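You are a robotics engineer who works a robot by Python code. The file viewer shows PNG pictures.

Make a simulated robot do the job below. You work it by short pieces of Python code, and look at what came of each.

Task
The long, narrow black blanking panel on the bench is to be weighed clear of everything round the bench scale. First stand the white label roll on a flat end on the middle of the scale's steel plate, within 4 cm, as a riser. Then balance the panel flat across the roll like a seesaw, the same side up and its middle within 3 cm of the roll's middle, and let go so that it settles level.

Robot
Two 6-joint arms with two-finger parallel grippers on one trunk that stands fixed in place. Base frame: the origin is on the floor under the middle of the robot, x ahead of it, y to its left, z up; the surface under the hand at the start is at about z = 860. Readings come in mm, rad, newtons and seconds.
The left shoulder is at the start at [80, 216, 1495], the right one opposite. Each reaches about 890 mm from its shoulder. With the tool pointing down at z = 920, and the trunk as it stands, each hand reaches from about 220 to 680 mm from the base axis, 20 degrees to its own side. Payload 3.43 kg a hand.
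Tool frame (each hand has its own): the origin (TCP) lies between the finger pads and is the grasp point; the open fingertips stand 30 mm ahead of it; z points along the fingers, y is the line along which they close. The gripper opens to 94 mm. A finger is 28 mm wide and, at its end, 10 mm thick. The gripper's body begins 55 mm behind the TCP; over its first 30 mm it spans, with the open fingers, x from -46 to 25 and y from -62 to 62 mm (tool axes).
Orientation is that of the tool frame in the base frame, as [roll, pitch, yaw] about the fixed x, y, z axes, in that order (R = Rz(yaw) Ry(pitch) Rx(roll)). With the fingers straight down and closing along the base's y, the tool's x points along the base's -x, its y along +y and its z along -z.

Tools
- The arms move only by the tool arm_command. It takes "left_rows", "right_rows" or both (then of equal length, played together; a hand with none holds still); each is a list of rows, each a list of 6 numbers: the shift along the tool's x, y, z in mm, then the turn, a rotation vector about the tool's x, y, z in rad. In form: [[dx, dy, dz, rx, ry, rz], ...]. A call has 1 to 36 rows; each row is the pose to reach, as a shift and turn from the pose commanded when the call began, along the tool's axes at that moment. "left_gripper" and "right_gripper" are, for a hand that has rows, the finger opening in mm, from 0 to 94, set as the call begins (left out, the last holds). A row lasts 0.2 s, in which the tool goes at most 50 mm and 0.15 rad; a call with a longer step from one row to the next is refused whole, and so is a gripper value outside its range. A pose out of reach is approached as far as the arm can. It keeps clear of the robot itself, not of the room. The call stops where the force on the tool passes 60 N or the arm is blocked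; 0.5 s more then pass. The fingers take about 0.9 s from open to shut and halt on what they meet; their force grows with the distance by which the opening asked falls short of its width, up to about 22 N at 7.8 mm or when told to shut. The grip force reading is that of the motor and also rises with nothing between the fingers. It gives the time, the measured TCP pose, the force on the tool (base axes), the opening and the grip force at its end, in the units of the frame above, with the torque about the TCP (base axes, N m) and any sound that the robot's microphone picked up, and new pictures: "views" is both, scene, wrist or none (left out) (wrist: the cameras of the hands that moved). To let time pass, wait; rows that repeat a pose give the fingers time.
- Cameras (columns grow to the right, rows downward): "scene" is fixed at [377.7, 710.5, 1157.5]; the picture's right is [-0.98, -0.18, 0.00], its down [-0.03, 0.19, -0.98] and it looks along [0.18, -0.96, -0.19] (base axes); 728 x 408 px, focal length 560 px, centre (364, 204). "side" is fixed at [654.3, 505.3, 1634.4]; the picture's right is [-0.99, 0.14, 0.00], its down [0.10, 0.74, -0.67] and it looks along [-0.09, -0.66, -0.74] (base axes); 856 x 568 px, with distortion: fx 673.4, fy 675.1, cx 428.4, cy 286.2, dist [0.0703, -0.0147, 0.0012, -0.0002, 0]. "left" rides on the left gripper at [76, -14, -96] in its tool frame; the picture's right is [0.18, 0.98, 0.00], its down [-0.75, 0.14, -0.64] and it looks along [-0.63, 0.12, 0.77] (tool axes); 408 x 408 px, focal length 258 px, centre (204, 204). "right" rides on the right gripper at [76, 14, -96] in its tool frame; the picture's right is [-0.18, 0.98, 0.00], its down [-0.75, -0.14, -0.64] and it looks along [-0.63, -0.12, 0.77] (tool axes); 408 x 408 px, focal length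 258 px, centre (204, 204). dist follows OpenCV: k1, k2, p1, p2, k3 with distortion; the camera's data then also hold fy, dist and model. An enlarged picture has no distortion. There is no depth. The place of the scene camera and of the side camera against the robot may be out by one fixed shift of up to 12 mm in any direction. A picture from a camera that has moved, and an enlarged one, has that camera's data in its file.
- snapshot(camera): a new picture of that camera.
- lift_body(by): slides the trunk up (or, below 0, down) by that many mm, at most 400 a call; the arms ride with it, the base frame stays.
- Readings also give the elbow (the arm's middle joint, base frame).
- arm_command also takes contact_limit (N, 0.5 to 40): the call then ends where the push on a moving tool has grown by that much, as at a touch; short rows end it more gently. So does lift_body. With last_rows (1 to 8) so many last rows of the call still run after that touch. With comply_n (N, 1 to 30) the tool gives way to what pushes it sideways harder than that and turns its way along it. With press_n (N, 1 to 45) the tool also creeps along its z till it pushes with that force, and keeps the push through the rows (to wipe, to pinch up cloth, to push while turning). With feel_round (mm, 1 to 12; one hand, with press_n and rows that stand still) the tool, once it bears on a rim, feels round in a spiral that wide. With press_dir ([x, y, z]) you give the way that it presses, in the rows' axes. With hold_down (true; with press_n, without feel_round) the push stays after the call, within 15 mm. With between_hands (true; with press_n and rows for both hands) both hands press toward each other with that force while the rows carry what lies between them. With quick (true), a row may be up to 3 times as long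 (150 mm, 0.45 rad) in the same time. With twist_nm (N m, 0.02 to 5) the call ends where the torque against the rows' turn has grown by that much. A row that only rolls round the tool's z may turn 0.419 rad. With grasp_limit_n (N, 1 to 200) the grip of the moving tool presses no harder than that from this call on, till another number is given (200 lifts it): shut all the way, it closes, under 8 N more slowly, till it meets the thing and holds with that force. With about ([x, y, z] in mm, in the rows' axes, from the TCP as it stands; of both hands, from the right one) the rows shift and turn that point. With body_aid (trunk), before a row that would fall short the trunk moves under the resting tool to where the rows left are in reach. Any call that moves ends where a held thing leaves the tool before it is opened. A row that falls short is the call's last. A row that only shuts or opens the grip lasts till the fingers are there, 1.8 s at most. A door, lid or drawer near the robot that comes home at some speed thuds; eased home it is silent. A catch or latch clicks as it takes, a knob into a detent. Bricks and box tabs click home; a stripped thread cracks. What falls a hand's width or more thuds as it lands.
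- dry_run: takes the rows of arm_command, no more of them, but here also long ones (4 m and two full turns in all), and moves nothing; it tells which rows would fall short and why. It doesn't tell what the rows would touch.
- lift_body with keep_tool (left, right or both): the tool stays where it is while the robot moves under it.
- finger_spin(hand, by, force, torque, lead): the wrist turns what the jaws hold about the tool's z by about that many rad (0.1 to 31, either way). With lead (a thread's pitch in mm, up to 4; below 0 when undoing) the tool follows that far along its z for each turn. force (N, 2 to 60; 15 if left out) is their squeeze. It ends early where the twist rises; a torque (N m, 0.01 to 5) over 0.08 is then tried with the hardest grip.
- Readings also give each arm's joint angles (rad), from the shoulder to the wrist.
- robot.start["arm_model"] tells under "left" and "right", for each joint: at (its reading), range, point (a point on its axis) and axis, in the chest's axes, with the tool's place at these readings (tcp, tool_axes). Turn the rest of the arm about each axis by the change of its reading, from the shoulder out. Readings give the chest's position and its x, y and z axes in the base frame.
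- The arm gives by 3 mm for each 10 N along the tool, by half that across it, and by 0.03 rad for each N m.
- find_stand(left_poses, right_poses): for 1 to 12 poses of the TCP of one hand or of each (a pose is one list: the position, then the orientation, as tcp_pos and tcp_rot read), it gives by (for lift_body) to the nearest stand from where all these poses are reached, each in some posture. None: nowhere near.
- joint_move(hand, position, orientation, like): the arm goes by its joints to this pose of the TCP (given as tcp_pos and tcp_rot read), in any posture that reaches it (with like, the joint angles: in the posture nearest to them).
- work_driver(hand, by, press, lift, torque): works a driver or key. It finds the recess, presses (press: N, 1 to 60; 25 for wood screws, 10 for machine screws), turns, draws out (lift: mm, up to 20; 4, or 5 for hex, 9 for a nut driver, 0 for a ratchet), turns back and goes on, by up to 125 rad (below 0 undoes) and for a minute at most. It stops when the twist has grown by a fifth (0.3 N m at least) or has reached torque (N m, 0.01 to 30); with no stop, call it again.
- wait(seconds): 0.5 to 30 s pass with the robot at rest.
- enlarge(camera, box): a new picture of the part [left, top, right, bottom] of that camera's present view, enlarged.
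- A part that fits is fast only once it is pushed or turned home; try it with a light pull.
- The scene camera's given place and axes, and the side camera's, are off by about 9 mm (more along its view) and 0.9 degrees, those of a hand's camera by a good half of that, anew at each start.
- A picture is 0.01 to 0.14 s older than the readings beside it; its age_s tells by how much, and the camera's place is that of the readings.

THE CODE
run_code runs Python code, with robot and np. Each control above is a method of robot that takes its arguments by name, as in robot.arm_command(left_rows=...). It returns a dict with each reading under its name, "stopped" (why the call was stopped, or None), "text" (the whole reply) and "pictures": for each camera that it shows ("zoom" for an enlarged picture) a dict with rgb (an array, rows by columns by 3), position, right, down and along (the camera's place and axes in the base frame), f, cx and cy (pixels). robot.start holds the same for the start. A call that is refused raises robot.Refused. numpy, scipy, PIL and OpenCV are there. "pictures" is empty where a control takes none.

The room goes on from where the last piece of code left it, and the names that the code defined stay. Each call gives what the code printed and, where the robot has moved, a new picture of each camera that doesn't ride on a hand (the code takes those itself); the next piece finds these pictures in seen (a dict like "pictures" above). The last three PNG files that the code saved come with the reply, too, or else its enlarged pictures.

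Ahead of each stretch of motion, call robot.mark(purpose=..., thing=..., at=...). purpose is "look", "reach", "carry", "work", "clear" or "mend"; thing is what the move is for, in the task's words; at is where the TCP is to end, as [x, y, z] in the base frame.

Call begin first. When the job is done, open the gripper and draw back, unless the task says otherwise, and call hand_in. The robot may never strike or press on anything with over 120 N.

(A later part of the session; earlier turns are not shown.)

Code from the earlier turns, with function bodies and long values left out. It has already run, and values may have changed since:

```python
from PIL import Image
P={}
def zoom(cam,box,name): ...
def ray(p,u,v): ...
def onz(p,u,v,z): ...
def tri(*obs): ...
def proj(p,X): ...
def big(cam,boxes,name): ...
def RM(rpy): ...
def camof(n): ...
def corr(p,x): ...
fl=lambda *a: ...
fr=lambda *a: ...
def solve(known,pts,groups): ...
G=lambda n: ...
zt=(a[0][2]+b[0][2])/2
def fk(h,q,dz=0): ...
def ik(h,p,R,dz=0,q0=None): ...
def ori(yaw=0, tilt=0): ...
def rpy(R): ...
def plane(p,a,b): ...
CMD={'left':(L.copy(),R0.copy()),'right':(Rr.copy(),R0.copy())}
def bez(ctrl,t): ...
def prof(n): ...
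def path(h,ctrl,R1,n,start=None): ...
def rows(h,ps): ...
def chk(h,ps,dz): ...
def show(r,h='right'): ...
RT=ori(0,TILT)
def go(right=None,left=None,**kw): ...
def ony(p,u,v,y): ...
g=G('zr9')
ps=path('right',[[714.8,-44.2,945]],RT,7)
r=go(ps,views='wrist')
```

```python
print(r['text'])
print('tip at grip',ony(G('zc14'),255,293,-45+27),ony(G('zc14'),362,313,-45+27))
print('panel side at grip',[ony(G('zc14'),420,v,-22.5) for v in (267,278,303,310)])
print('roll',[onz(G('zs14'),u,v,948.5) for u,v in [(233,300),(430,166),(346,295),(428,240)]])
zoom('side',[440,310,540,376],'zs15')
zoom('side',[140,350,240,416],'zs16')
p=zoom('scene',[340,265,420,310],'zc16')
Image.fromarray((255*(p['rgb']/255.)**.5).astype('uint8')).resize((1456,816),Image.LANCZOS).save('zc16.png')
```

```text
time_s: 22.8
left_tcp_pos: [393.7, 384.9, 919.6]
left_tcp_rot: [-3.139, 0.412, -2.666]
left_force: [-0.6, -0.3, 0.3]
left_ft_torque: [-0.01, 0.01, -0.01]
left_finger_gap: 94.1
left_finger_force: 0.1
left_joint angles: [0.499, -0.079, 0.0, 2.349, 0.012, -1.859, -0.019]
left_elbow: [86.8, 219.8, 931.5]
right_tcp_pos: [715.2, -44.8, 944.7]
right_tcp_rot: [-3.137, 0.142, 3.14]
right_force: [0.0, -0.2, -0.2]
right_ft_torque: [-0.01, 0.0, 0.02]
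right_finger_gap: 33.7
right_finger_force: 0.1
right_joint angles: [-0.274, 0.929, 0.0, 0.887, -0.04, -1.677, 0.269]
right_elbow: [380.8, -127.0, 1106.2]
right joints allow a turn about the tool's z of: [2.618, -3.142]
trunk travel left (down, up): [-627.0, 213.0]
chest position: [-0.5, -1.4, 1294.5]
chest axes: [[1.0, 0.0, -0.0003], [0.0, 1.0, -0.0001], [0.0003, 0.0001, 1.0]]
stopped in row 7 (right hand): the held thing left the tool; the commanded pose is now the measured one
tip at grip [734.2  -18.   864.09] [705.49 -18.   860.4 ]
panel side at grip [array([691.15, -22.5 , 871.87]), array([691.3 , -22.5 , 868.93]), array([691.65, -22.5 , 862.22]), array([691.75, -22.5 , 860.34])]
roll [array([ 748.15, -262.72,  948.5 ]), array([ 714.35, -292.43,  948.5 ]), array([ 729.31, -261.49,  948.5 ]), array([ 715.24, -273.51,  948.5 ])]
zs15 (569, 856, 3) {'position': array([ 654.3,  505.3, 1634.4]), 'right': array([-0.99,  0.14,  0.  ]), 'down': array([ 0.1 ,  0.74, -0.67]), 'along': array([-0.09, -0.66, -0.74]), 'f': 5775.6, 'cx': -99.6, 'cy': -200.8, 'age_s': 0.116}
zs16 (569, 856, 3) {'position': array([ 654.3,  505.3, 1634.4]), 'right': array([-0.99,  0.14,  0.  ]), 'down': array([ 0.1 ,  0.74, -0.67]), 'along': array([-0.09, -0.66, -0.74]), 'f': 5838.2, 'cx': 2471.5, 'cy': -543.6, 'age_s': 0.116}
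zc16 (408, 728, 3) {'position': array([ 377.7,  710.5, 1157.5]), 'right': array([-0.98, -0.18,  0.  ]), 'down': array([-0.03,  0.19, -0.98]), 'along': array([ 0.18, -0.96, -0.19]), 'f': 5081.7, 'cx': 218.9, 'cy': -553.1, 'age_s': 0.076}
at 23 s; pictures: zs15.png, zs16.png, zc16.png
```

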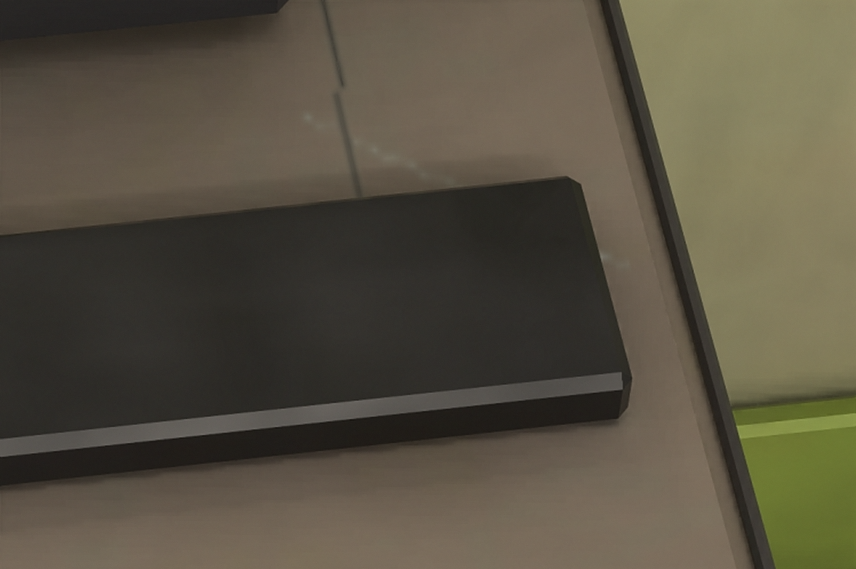

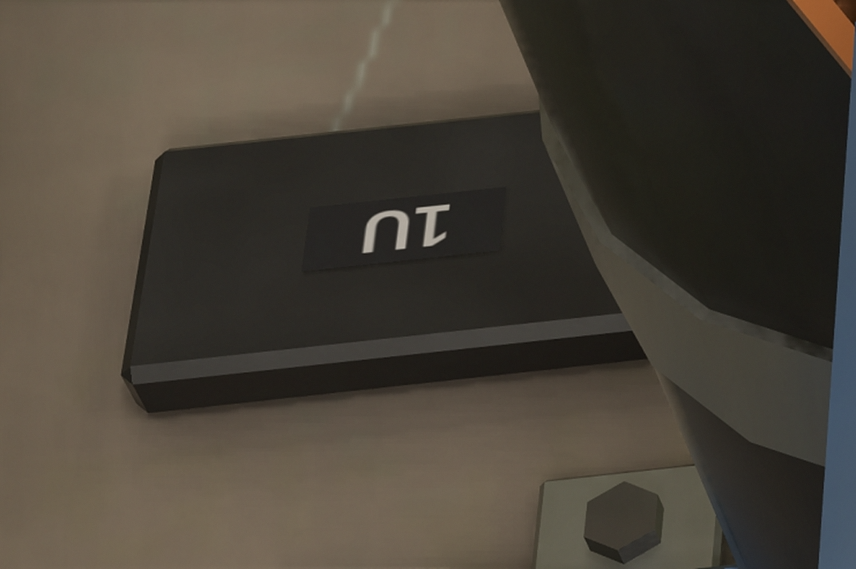

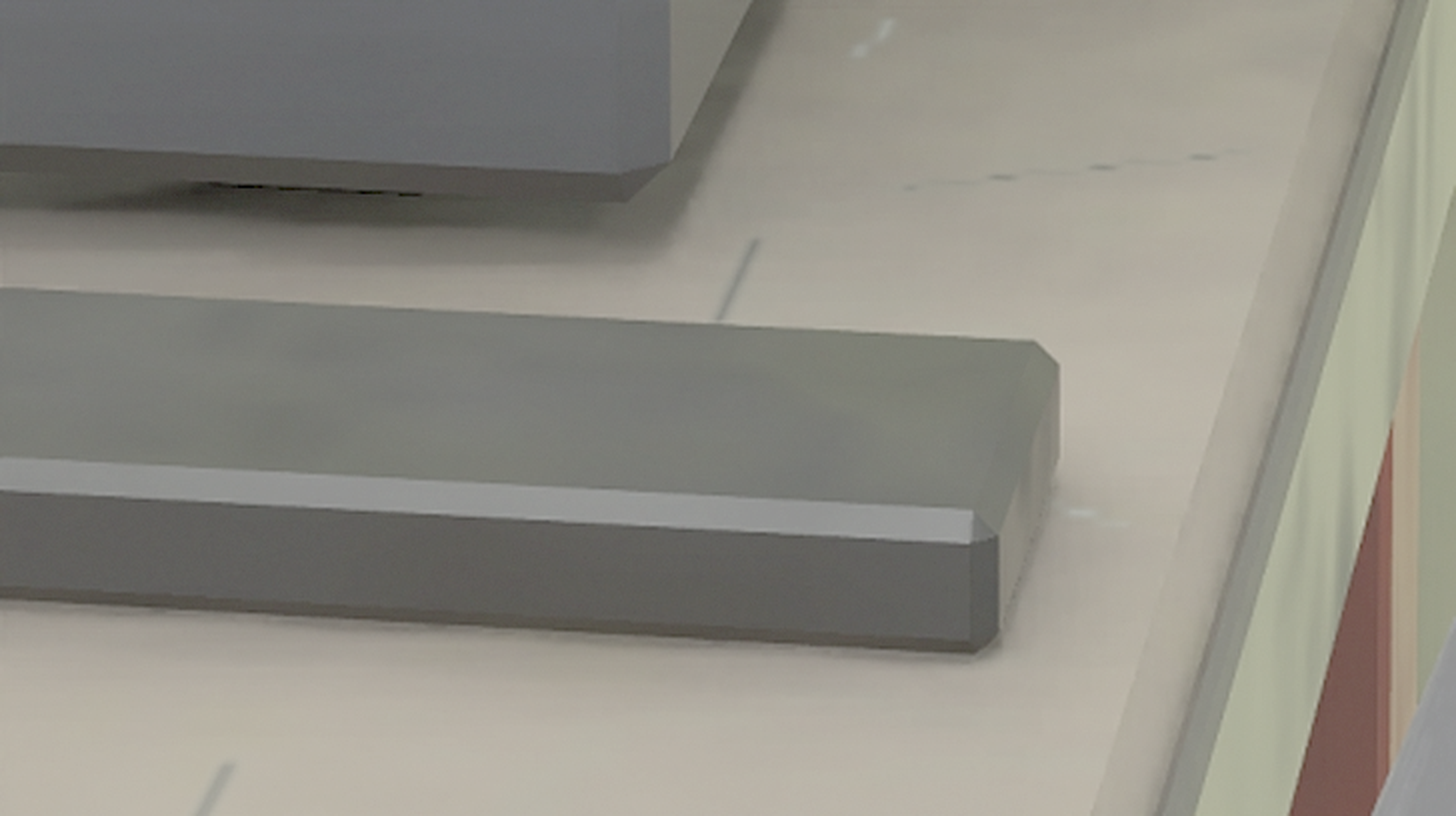

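```python
cs=np.array([onz(G('zs15'),621,372,zt),onz(G('zs15'),569,178,zt),onz(G('zs16'),167,151,zt),onz(G('zs16'),131,366,zt)]);print(cs,cs.mean(0))
for n in('zc13','zc14'):
    col=P[n]['rgb'][190:340,590:610].astype(float).mean((1,2));d=np.diff(col);print(n,[(i+190,round(d[i],1)) for i in range(1,len(d)-1) if abs(d[i])>3 and abs(d[i])>=abs(d[i-1]) and abs(d[i])>=abs(d[i+1])])
for tl in (0,1,2,3,4):
    ps=path('right',[[716,-46.3,891]],ori(0,tl),6)
    print(tl,ik('right',ps[-1][0],ps[-1][1],-200.5),robot.dry_run(right_rows=rows('right',ps))['text'])
for dz in(-230,-240,-250):
    chk('right',[(np.array(p,float),ori(0,0)) for p in [[716.5,-46,891],[716,-150,990],[716,-216,995],[716,-260,995],[716,-260,979]]],dz)
```

```text
[[477.32 -26.2  871.7 ]
 [477.63 -66.07 871.7 ]
 [955.44 -65.86 871.7 ]
 [955.65 -25.85 871.7 ]] [716.51 -46.   871.7 ]
zc13 [(192, np.float64(5.1)), (205, np.float64(3.4)), (218, np.float64(4.8)), (221, np.float64(-27.7)), (275, np.float64(18.8)), (286, np.float64(-34.7)), (316, np.float64(-11.9)), (320, np.float64(37.3)), (324, np.float64(10.0)), (327, np.float64(8.5)), (329, np.float64(5.0)), (333, np.float64(4.0))]
zc14 [(192, np.float64(5.1)), (204, np.float64(5.1)), (219, np.float64(6.5)), (221, np.float64(-30.9)), (275, np.float64(19.4)), (286, np.float64(-33.1)), (316, np.float64(-10.7)), (320, np.float64(36.6)), (324, np.float64(10.7)), (327, np.float64(8.7)), (329, np.float64(4.6)), (333, np.float64(4.5))]
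0 (array([-0.26,  1.17,  0.  ,  0.22, -0.  , -1.38,  0.26]), np.float64(2.194680898432534)) every row is in reach
1 (array([-0.26,  1.15,  0.  ,  0.27, -0.  , -1.4 ,  0.26]), np.float64(2.9722165878295983e-13)) every row is in reach
2 (array([-0.26,  1.08,  0.  ,  0.42, -0.01, -1.46,  0.27]), np.float64(4.83892176731319e-13)) every row is in reach
3 (array([-0.27,  1.04,  0.  ,  0.5 , -0.01, -1.49,  0.27]), np.float64(1.8305917034625974e-12)) every row is in reach
4 (array([-0.27,  1.01,  0.  ,  0.56, -0.02, -1.5 ,  0.27]), np.float64(4.3753983426385023e-14)) every row is in reach
[716. -46. 891.] [-0.26  1.11  0.    0.44 -0.   -1.55  0.26] 0.0 elbow [ 410. -128. 1138.]
[ 716. -150.  990.] [-0.1   1.03  0.    0.92 -0.   -1.95  0.1 ] 0.0 elbow [ 409. -182. 1111.]
[ 716. -216.  995.] [-0.    1.02  0.    0.95 -0.   -1.98  0.  ] 0.0 elbow [ 410. -216. 1109.]
[ 716. -260.  995.] [ 0.07  1.03  0.    0.94 -0.   -1.97 -0.07] 0.0 elbow [ 410. -239. 1111.]
[ 716. -260.  979.] [ 0.07  1.01  0.    0.92 -0.   -1.94 -0.07] 0.0 elbow [ 407. -239. 1105.]
[716. -46. 891.] [-0.26  1.1   0.    0.5   0.   -1.6   0.26] 0.0 elbow [ 409. -128. 1124.]
[ 716. -150.  990.] [-0.1   1.04  0.    0.93 -0.   -1.97  0.1 ] 0.0 elbow [ 411. -182. 1105.]
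[ 716. -216.  995.] [-0.    1.04  0.    0.96 -0.   -2.    0.  ] 0.0 elbow [ 411. -216. 1103.]
[ 716. -260.  995.] [ 0.07  1.04  0.    0.95 -0.   -1.99 -0.07] 0.0 elbow [ 412. -239. 1105.]
[ 716. -260.  979.] [ 0.07  1.02  0.    0.93 -0.   -1.96 -0.07] 0.0 elbow [ 409. -239. 1099.]
[716. -46. 891.] [-0.26  1.09  0.    0.54  0.   -1.64  0.26] 0.0 elbow [ 408. -129. 1112.]
[ 716. -150.  990.] [-0.1   1.06  0.    0.93 -0.   -1.99  0.1 ] 0.0 elbow [ 413. -182. 1099.]
[ 716. -216.  995.] [-0.    1.05  0.    0.95 -0.   -2.01  0.  ] 1.6 elbow [ 414. -216. 1098.]
[ 716. -260.  995.] [ 0.07  1.06  0.    0.95 -0.   -2.01 -0.07] 0.3 elbow [ 413. -239. 1099.]
[ 716. -260.  979.] [ 0.07  1.04  0.    0.94 -0.   -1.98 -0.07] 0.0 elbow [ 410. -239. 1092.]
at 23 s; pictures: scene, side
```

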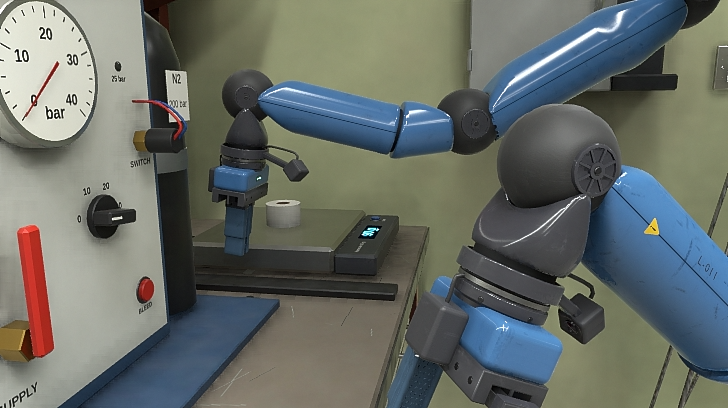

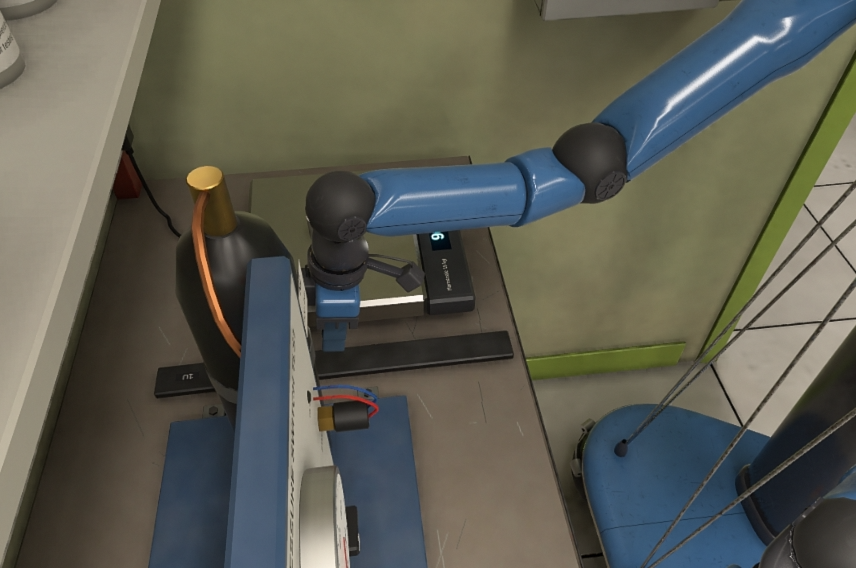

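```python
CMD['right']=(np.array([715.0,-44.6,944.7]),RM([-3.138,0.142,3.14]))
R2=ori(0,2)
robot.mark(purpose='mend',thing='black blanking panel',at=[715.5,-46,891])
ps=path('right',[[715.5,-46,920],[715.5,-46,891.3]],R2,7)
r=go(ps,right_gripper=64,views='wrist');show(r)
P['zr12']=r['pictures']['right'];Image.fromarray(P['zr12']['rgb']).resize((816,816),Image.LANCZOS).save('hand.png')
def bright(cam,box,name,k=2,gam=.6):
    p=robot.enlarge(camera=cam,box=box)['pictures']['zoom']
    q=dict(p);q['f']*=k;q['cx']*=k;q['cy']*=k;P[name]=q
    h,w=p['rgb'].shape[:2]
    Image.fromarray((255*(p['rgb']/255.)**gam).astype('uint8')).resize((w*k,h*k),Image.LANCZOS).save(name+'.png')
bright('scene',[195,258,275,303],'zc17')
```

```text
stopped None
time_s 25.0
right_tcp_pos [714.7, -46.7, 891.9]
right_tcp_rot [3.14, 0.04, 3.141]
right_force [0.8, -0.3, 0.4]
right_ft_torque [-0.03, 0.02, 0.01]
right_finger_gap 63.6
right_finger_force 0.1
right_joint angles [-0.264, 1.047, 0.0, 0.485, -0.009, -1.492, 0.265]
chest position [-0.5, -1.5, 1294.6]
at 25 s; pictures: scene, side, hand.png, zc17.png
```

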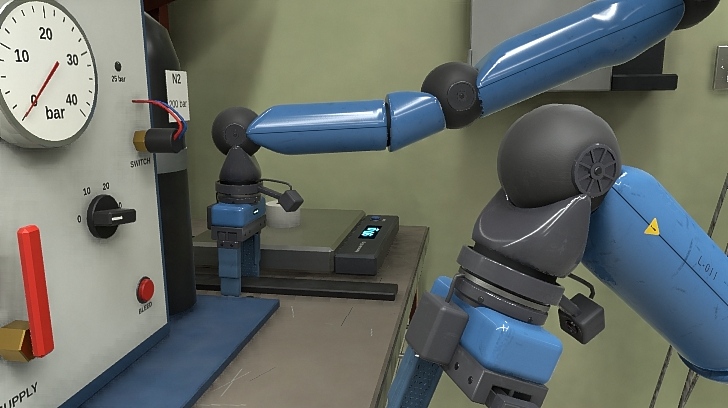

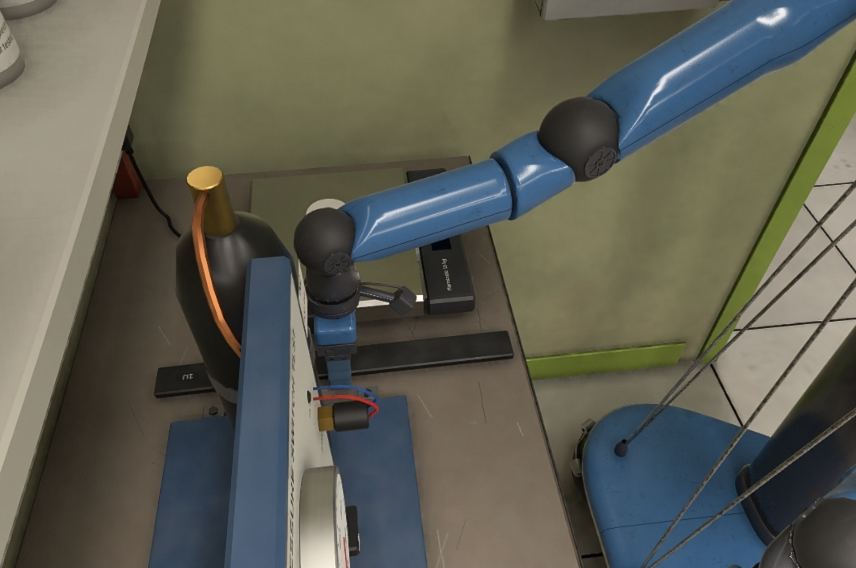

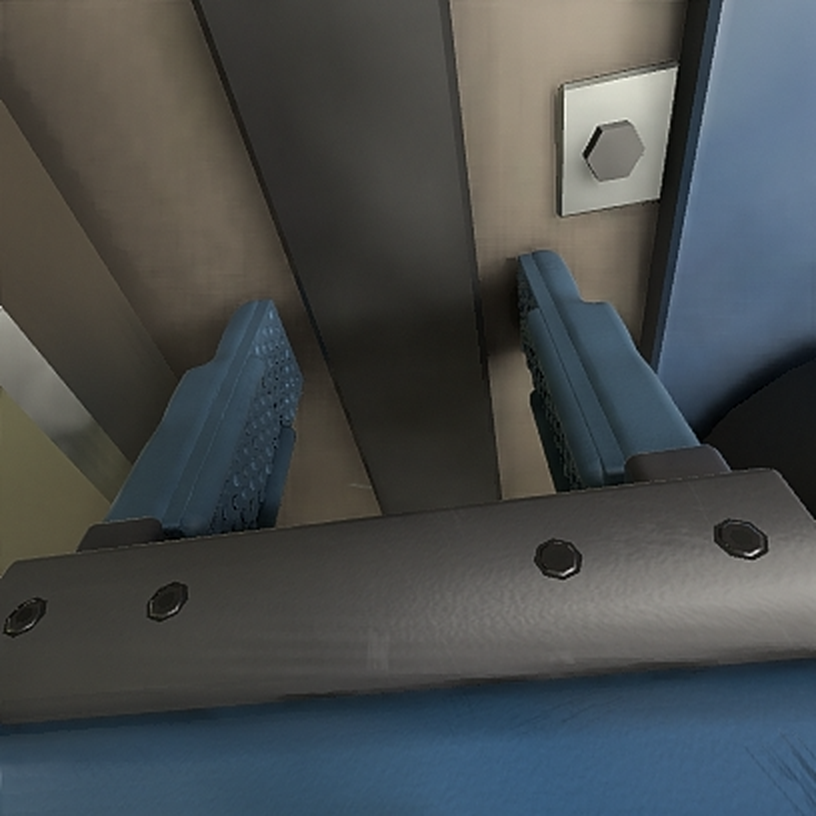

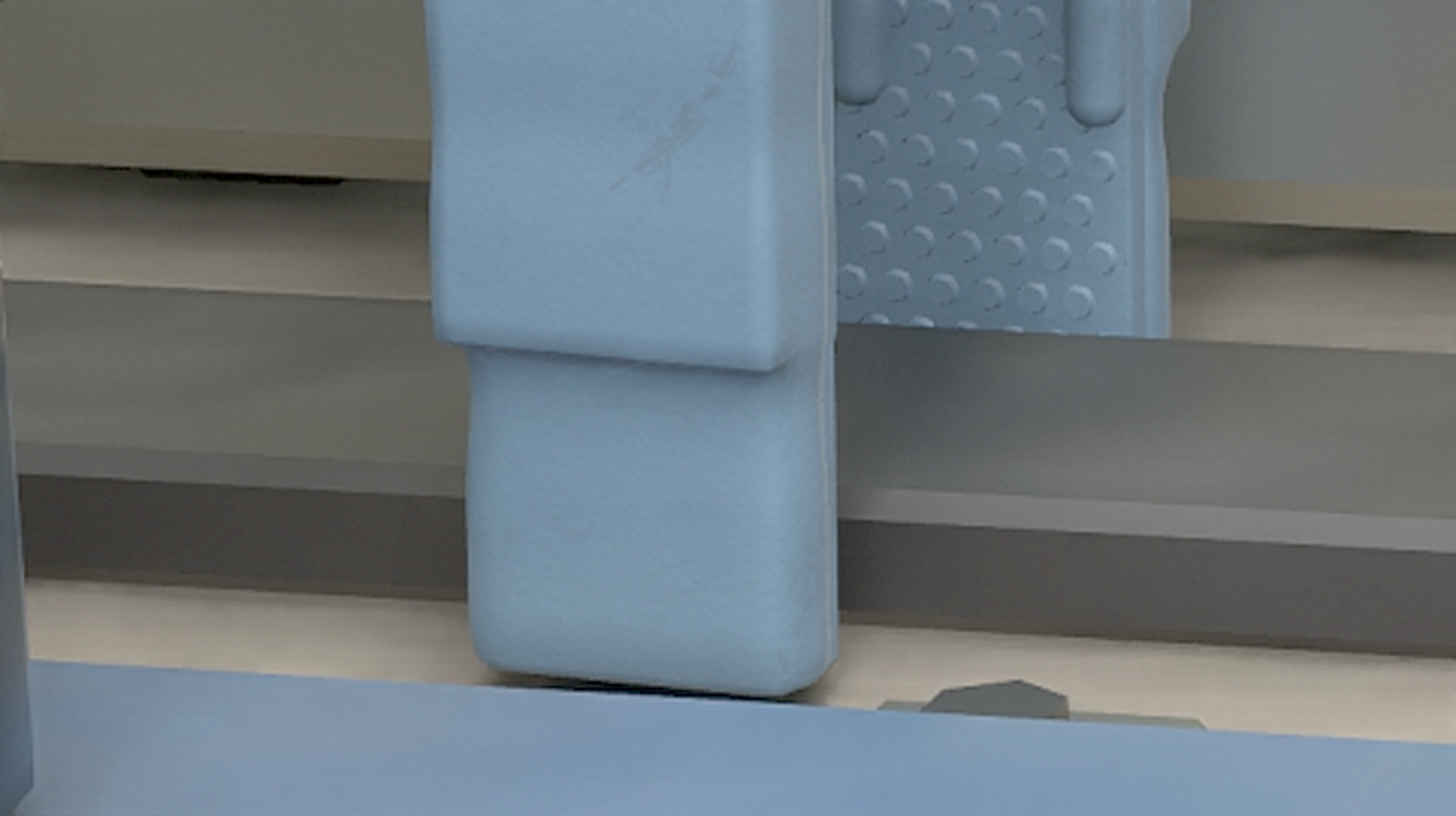

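```python
print('tip',ony(G('zc17'),836,663,-46+32),ony(G('zc17'),640,685,-46+38))
r=go([CMD['right']],right_gripper=0);show(r)
bright('scene',[195,258,275,303],'zc18')
p0=CMD['right'][0]
r=go([(p0+[0,0,d],R2) for d in (1,2.5,4.5,6.5,8,8)],views='wrist');print(r['text'])
P['zr13']=r['pictures']['right']
bright('scene',[195,258,275,303],'zc19')
bright('scene',[180,220,410,320],'zc20')
```

```text
tip [701.79 -14.   860.75] [716.1   -8.   860.26]
stopped None
time_s 26.2
right_tcp_pos [715.2, -46.6, 891.9]
right_tcp_rot [-3.141, 0.032, 3.141]
right_force [-0.7, 0.1, 0.4]
right_ft_torque [0.03, -0.02, -0.01]
right_finger_gap 43.4
right_finger_force 22.1
right_joint angles [-0.264, 1.08, 0.0, 0.415, -0.009, -1.466, 0.265]
chest position [-0.7, -1.5, 1294.6]
time_s: 27.6
left_tcp_pos: [393.8, 384.8, 919.6]
left_tcp_rot: [-3.139, 0.412, -2.666]
left_force: [0.3, 0.0, 0.1]
left_ft_torque: [0.01, 0.02, -0.03]
left_finger_gap: 94.1
left_finger_force: 0.0
left_joint angles: [0.499, -0.079, 0.0, 2.349, 0.012, -1.859, -0.019]
left_elbow: [86.8, 219.8, 931.5]
right_tcp_pos: [716.2, -46.9, 898.7]
right_tcp_rot: [-3.14, 0.029, 3.141]
right_force: [-0.4, -0.1, 0.0]
right_ft_torque: [0.01, 0.0, -0.01]
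right_finger_gap: 43.4
right_finger_force: 21.9
right_joint angles: [-0.262, 1.063, 0.0, 0.478, -0.009, -1.511, 0.264]
right_elbow: [403.5, -129.7, 1152.1]
right joints allow a turn about the tool's z of: [2.618, -3.142]
trunk travel left (down, up): [-627.0, 213.0]
chest position: [-0.4, -1.4, 1294.5]
chest axes: [[1.0, 0.0, -0.0003], [0.0, 1.0, -0.0001], [0.0003, 0.0001, 1.0]]
at 28 s; pictures: scene, side, zc18.png, zc19.png, zc20.png
```

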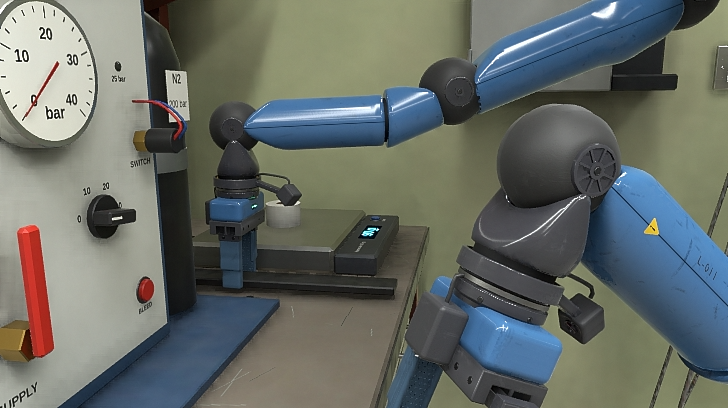

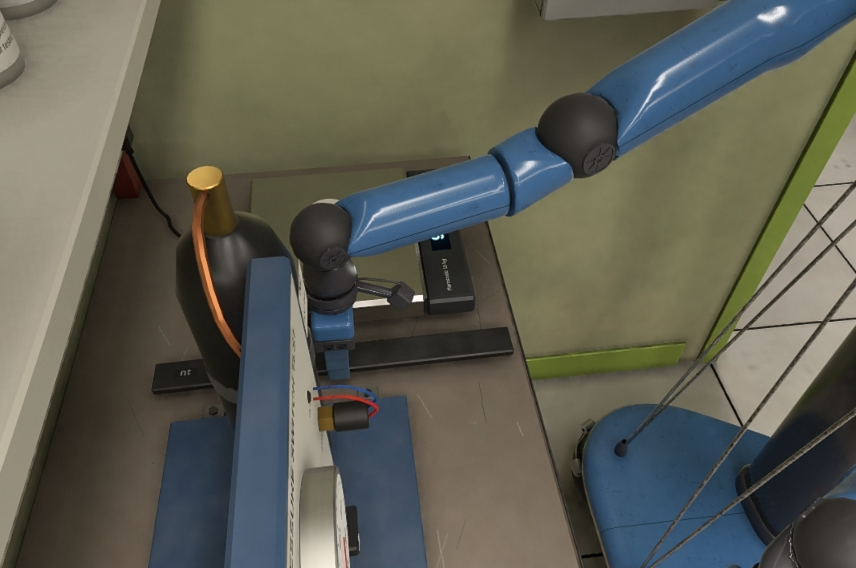

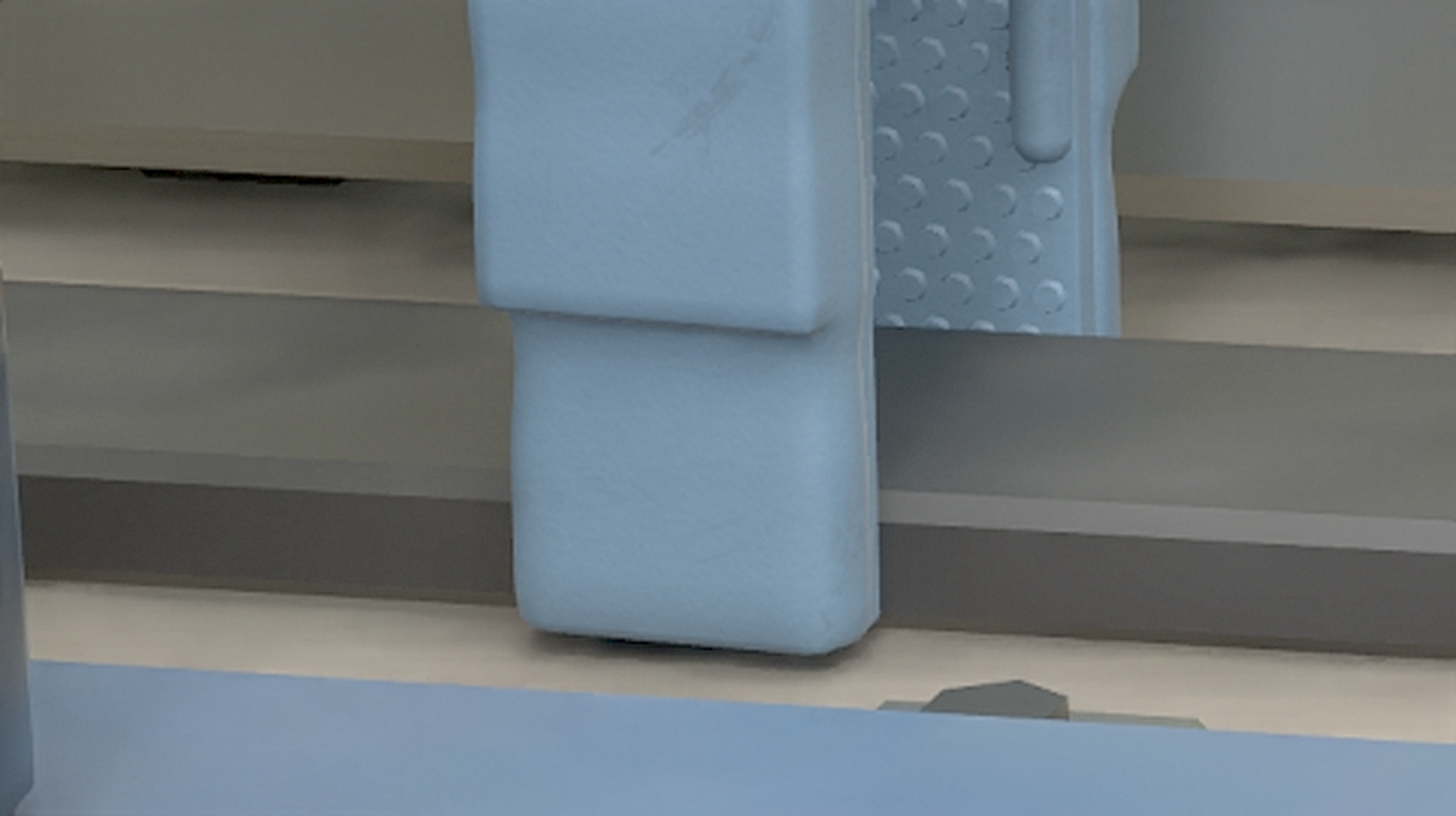

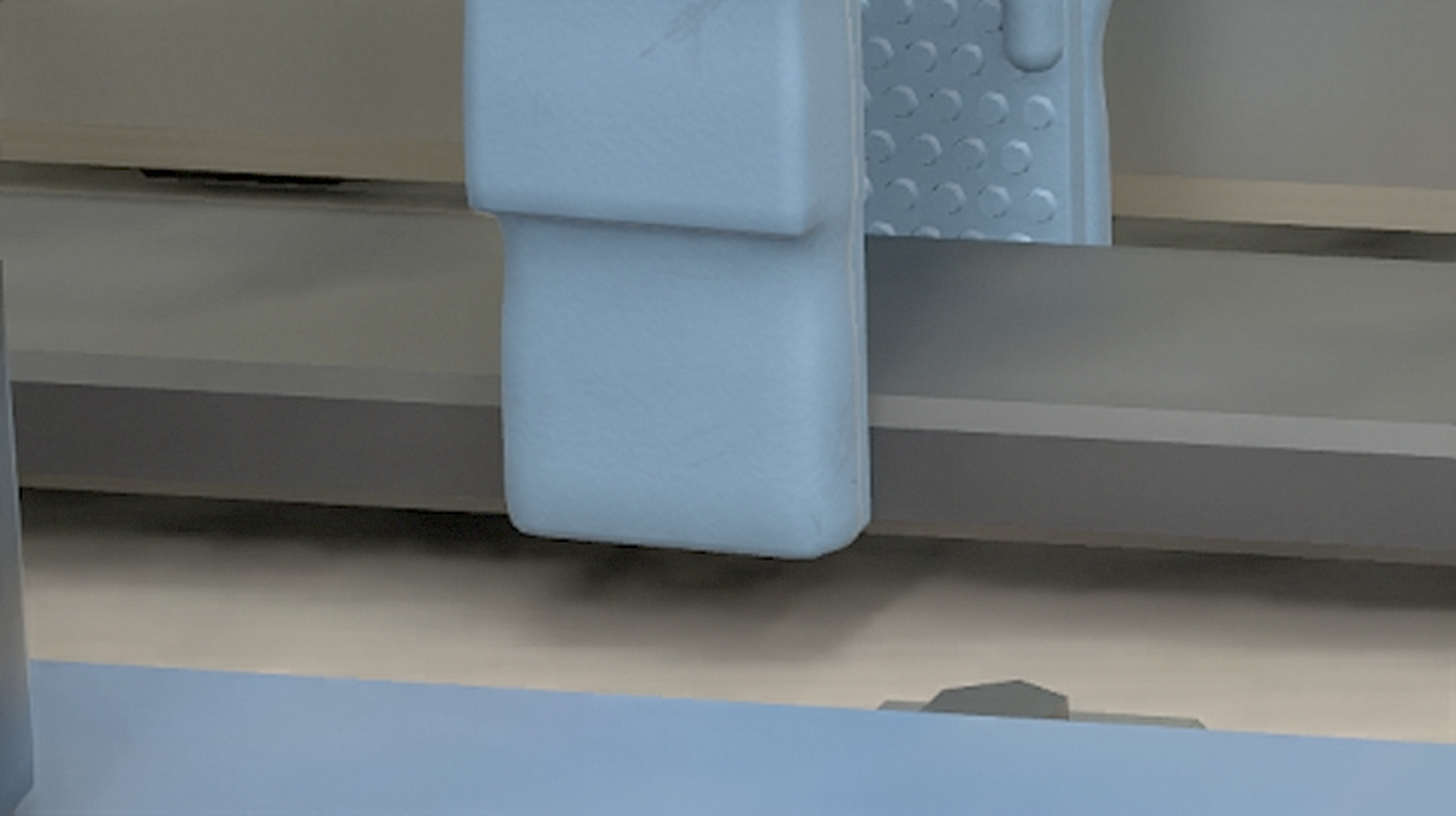

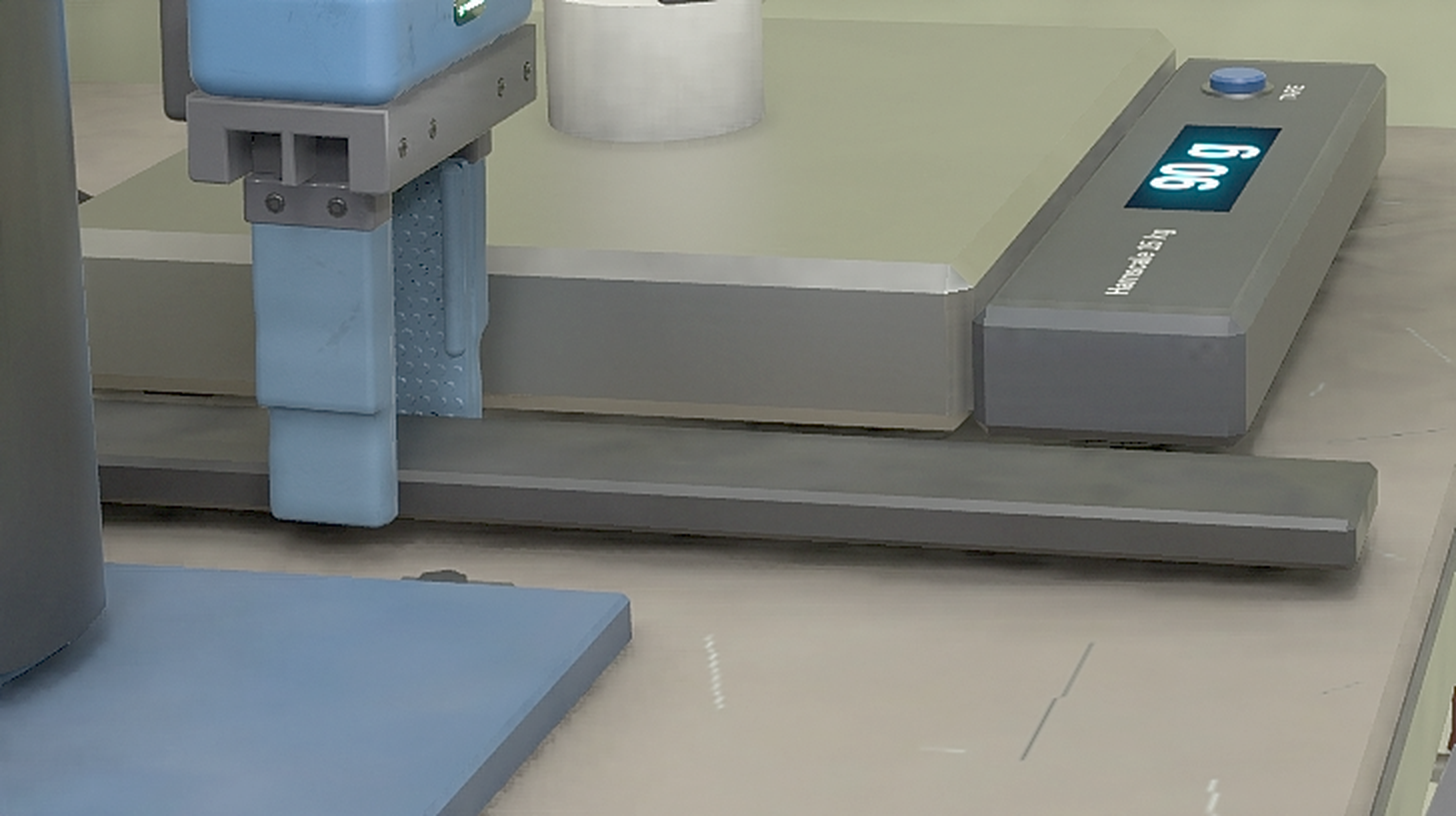

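```python
ps=path('right',[[715.5,-46,975],[715.5,-60,1010],[715,-200,1012],[714.5,-260.3,1012],[714.5,-260.3,987]],R2,18)
print(np.array([p for p,_ in ps]).round())
t=robot.dry_run(right_rows=rows('right',ps))['text'];print(t)
if t.startswith('every'):
    robot.mark(purpose='carry',thing='black blanking panel',at=[714.5,-260.3,980])
    r=go(ps,views='wrist');show(r)
    P['zr14']=r['pictures']['right'];Image.fromarray(P['zr14']['rgb']).resize((816,816),Image.LANCZOS).save('hand.png')
    bright('scene',[180,140,440,280],'zc21');zoom('side',[130,120,530,330],'zs17')
```

```text
[[ 715.  -46.  903.]
 [ 715.  -46.  910.]
 [ 715.  -47.  921.]
 [ 715.  -49.  936.]
 [ 715.  -55.  954.]
 [ 715.  -68.  972.]
 [ 715.  -86.  984.]
 [ 715. -105.  993.]
 [ 715. -126.  999.]
 [ 715. -147. 1003.]
 [ 715. -168. 1005.]
 [ 715. -190. 1006.]
 [ 715. -211. 1006.]
 [ 715. -231. 1004.]
 [ 715. -246. 1001.]
 [ 715. -256.  996.]
 [ 715. -260.  990.]
 [ 714. -260.  987.]]
every row is in reach
stopped None
time_s 31.7
right_tcp_pos [715.1, -259.8, 985.7]
right_tcp_rot [-3.139, 0.031, 3.141]
right_force [-0.1, 0.3, -0.8]
right_ft_torque [-0.04, 0.02, 0.05]
right_finger_gap 43.4
right_finger_force 21.6
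right_joint angles [0.07, 0.958, 0.0, 0.963, 0.002, -1.89, -0.07]
chest position [-0.4, -1.5, 1294.6]
zs17 (569, 856, 3) {'position': array([ 654.3,  505.3, 1634.4]), 'right': array([-0.99,  0.14,  0.  ]), 'down': array([ 0.1 ,  0.74, -0.67]), 'along': array([-0.09, -0.66, -0.74]), 'f': 1456.2, 'cx': 636.6, 'cy': 415.4, 'age_s': 0.082}
at 32 s; pictures: scene, side, hand.png, zc21.png, zs17.png
```

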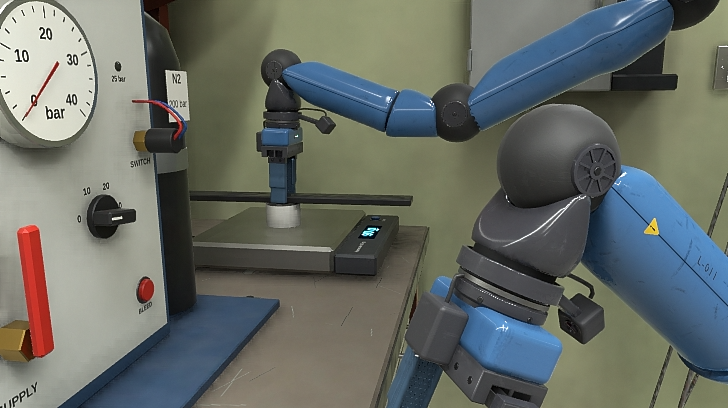

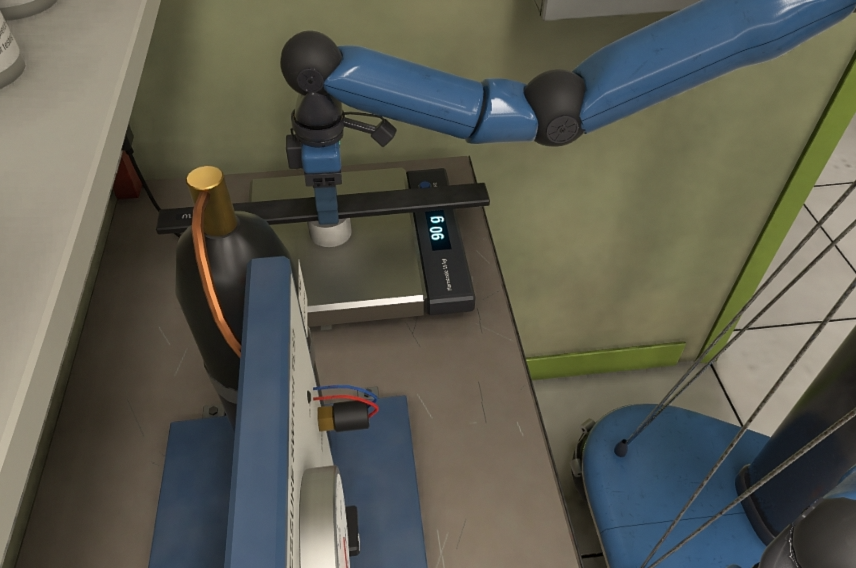

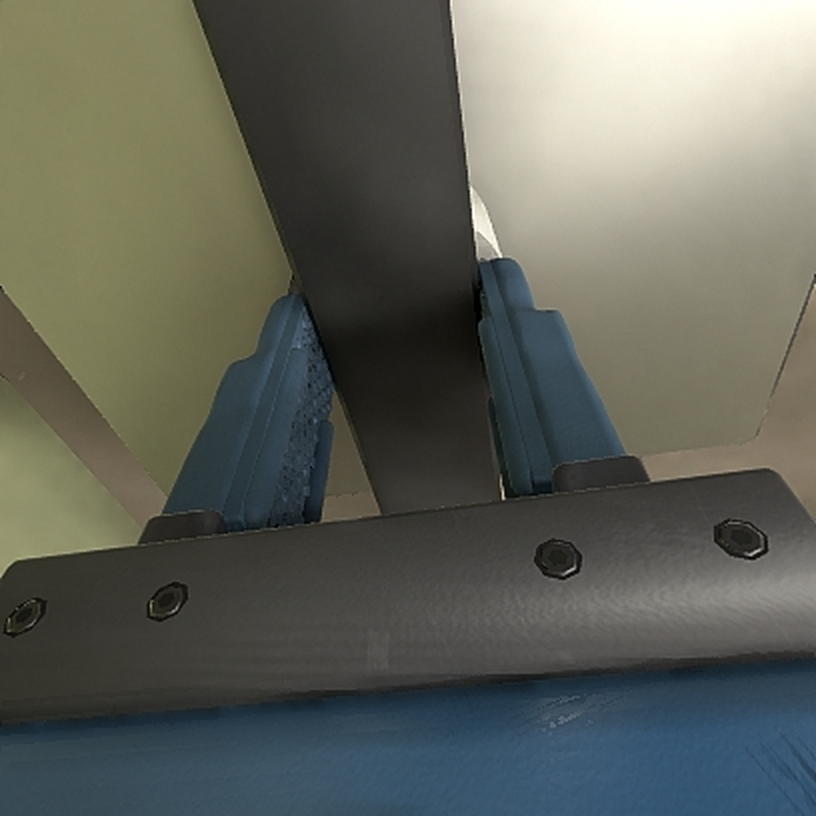

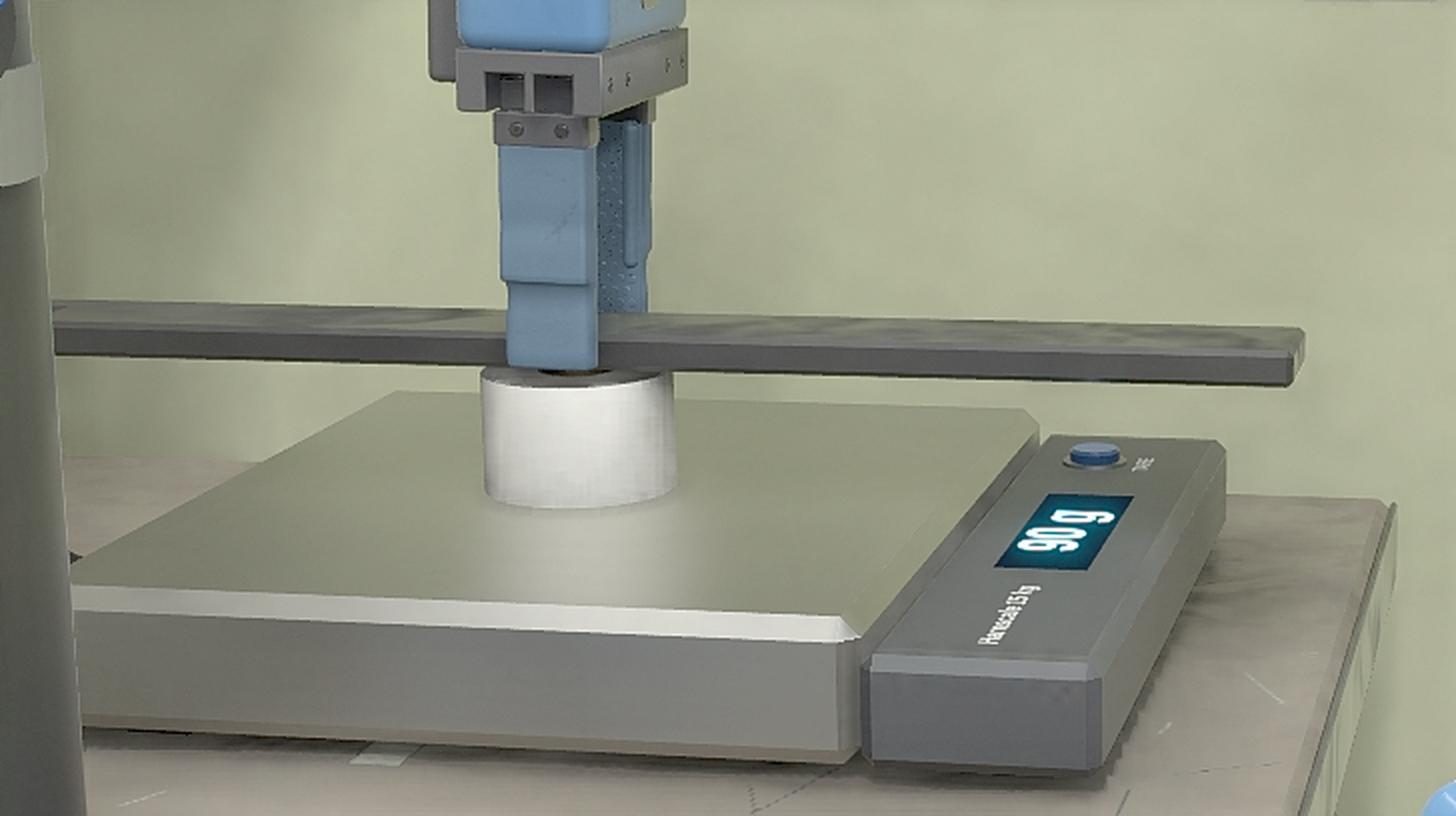

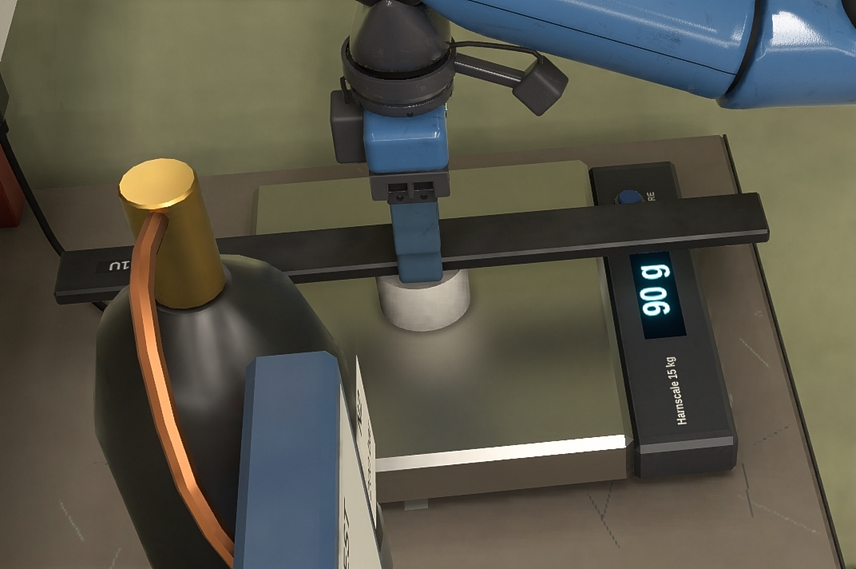

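```python
a=tri((G('zs17'),766,229),(G('zc21'),1288,351));print(a)
zp=a[0][2]
cs=np.array([onz(G('zs17'),u,v,zp) for u,v in [(766,229),(756,193),(62,252),(56,290)]]);print(cs,cs.mean(0))
for z in (865,900,955,1000,1050):print(z,'plug',onz(G('zs9'),258,288,z),'mid',onz(G('zs9'),295,370,z),'kink',onz(G('zs9'),330,412,z))
bright('side',[100,120,244,260],'zs18')
```

```text
(array([ 476.7, -240.7,  964.8]), [np.float64(0.3), np.float64(0.3)])
[[ 477.03 -240.47  964.8 ]
 [ 476.95 -279.03  964.8 ]
 [ 955.74 -279.59  964.8 ]
 [ 954.75 -241.85  964.8 ]] [ 716.12 -260.23  964.8 ]
865 plug [1072.93 -561.71  865.  ] mid [1020.93 -435.21  865.  ] kink [ 982.93 -374.64  865.  ]
900 plug [1054.11 -513.17  900.  ] mid [1004.48 -392.45  900.  ] kink [ 968.21 -334.63  900.  ]
955 plug [1024.52 -436.9   955.  ] mid [ 978.62 -325.24  955.  ] kink [ 945.08 -271.76  955.  ]
1000 plug [1000.32 -374.49 1000.  ] mid [ 957.46 -270.25 1000.  ] kink [ 926.15 -220.33 1000.  ]
1050 plug [ 973.42 -305.15 1050.  ] mid [ 933.96 -209.15 1050.  ] kink [ 905.12 -163.18 1050.  ]
at 32 s; pictures: zs18.png
```

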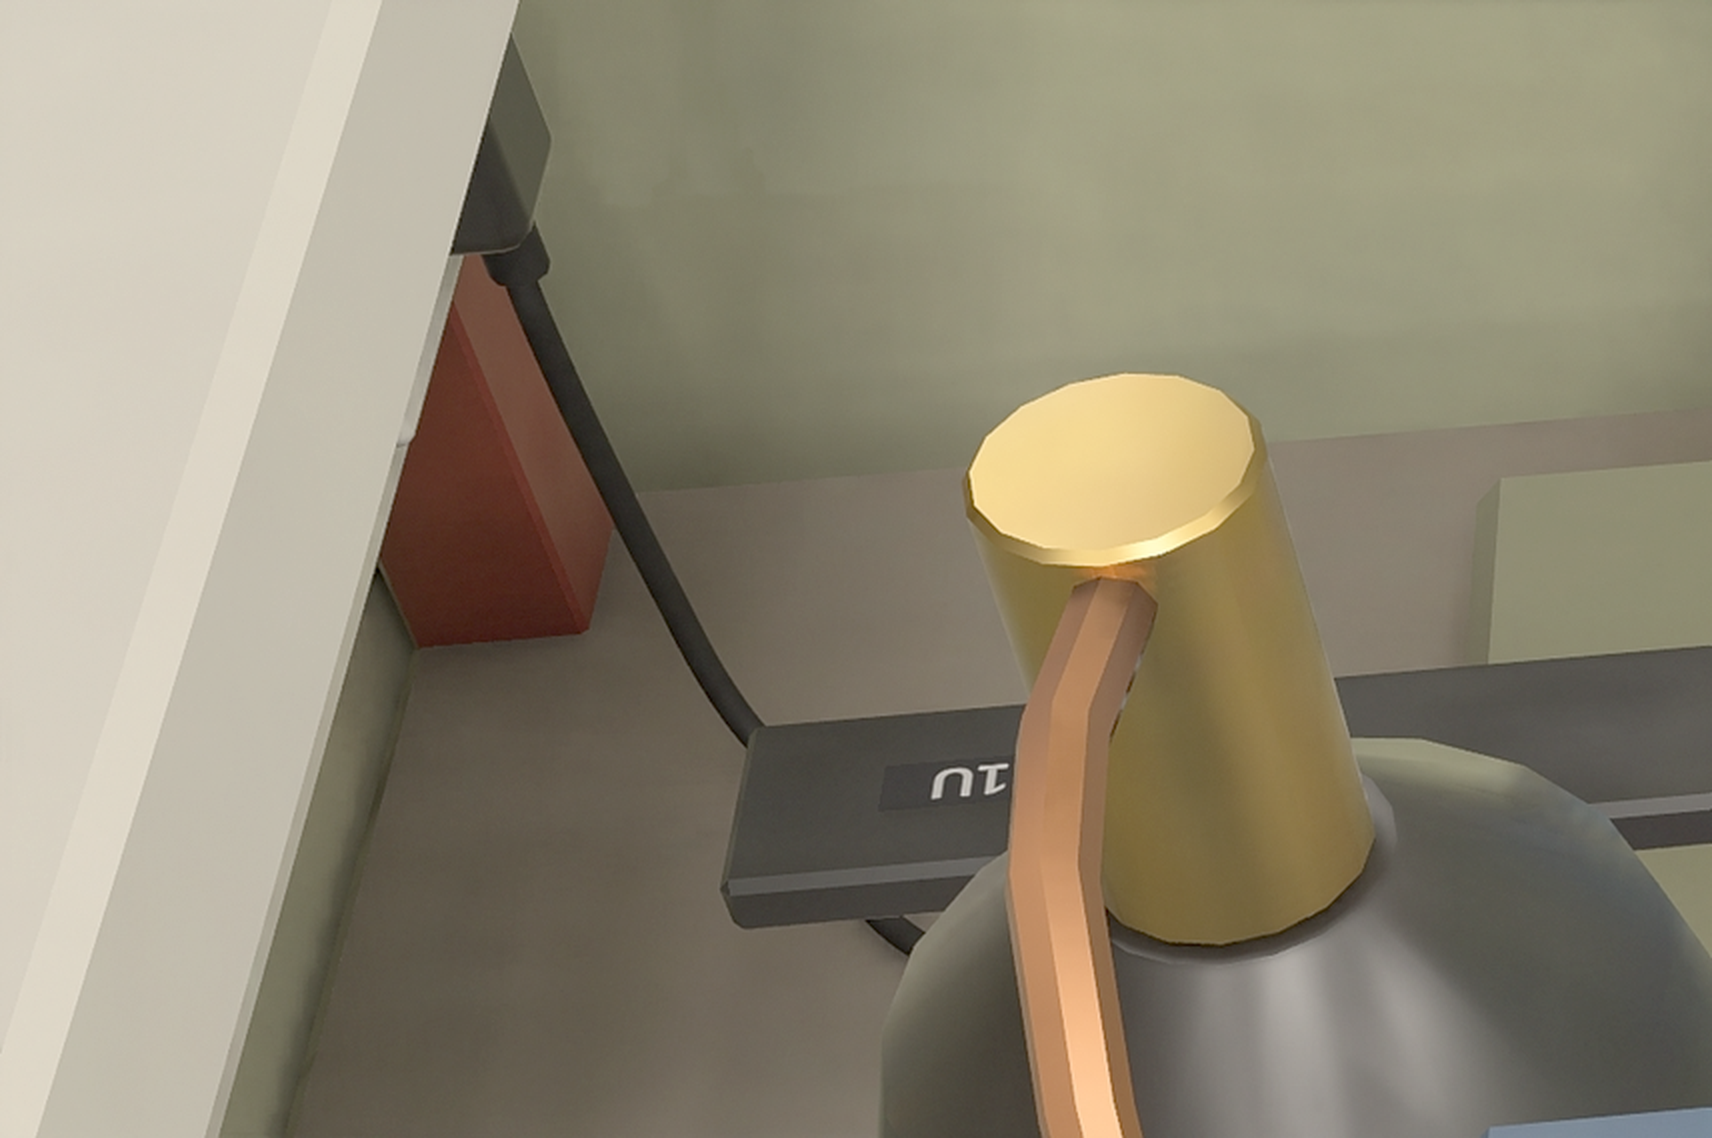

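```python
p0=CMD['right'][0].copy()
r=go([(p0-[0,0,d],R2) for d in (2,3.7,5,6,7,8,9)],contact_limit=3);show(r)
bright('scene',[220,160,420,270],'zc22')
```

```text
stopped stopped in row 6 (right hand): the force on the tool changed by as much as was asked; the commanded pose now lies on the row's line, as far along as the tool got
time_s 33.4
right_tcp_pos [713.7, -261.0, 983.6]
right_tcp_rot [-3.141, 0.031, 3.141]
right_force [-0.9, -0.1, -0.7]
right_ft_torque [-0.03, -0.03, 0.0]
right_finger_gap 43.4
right_finger_force 22.6
right_joint angles [0.072, 0.96, 0.0, 0.946, 0.002, -1.874, -0.07]
chest position [-0.3, -1.6, 1294.5]
at 33 s; pictures: scene, side, zc22.png
```

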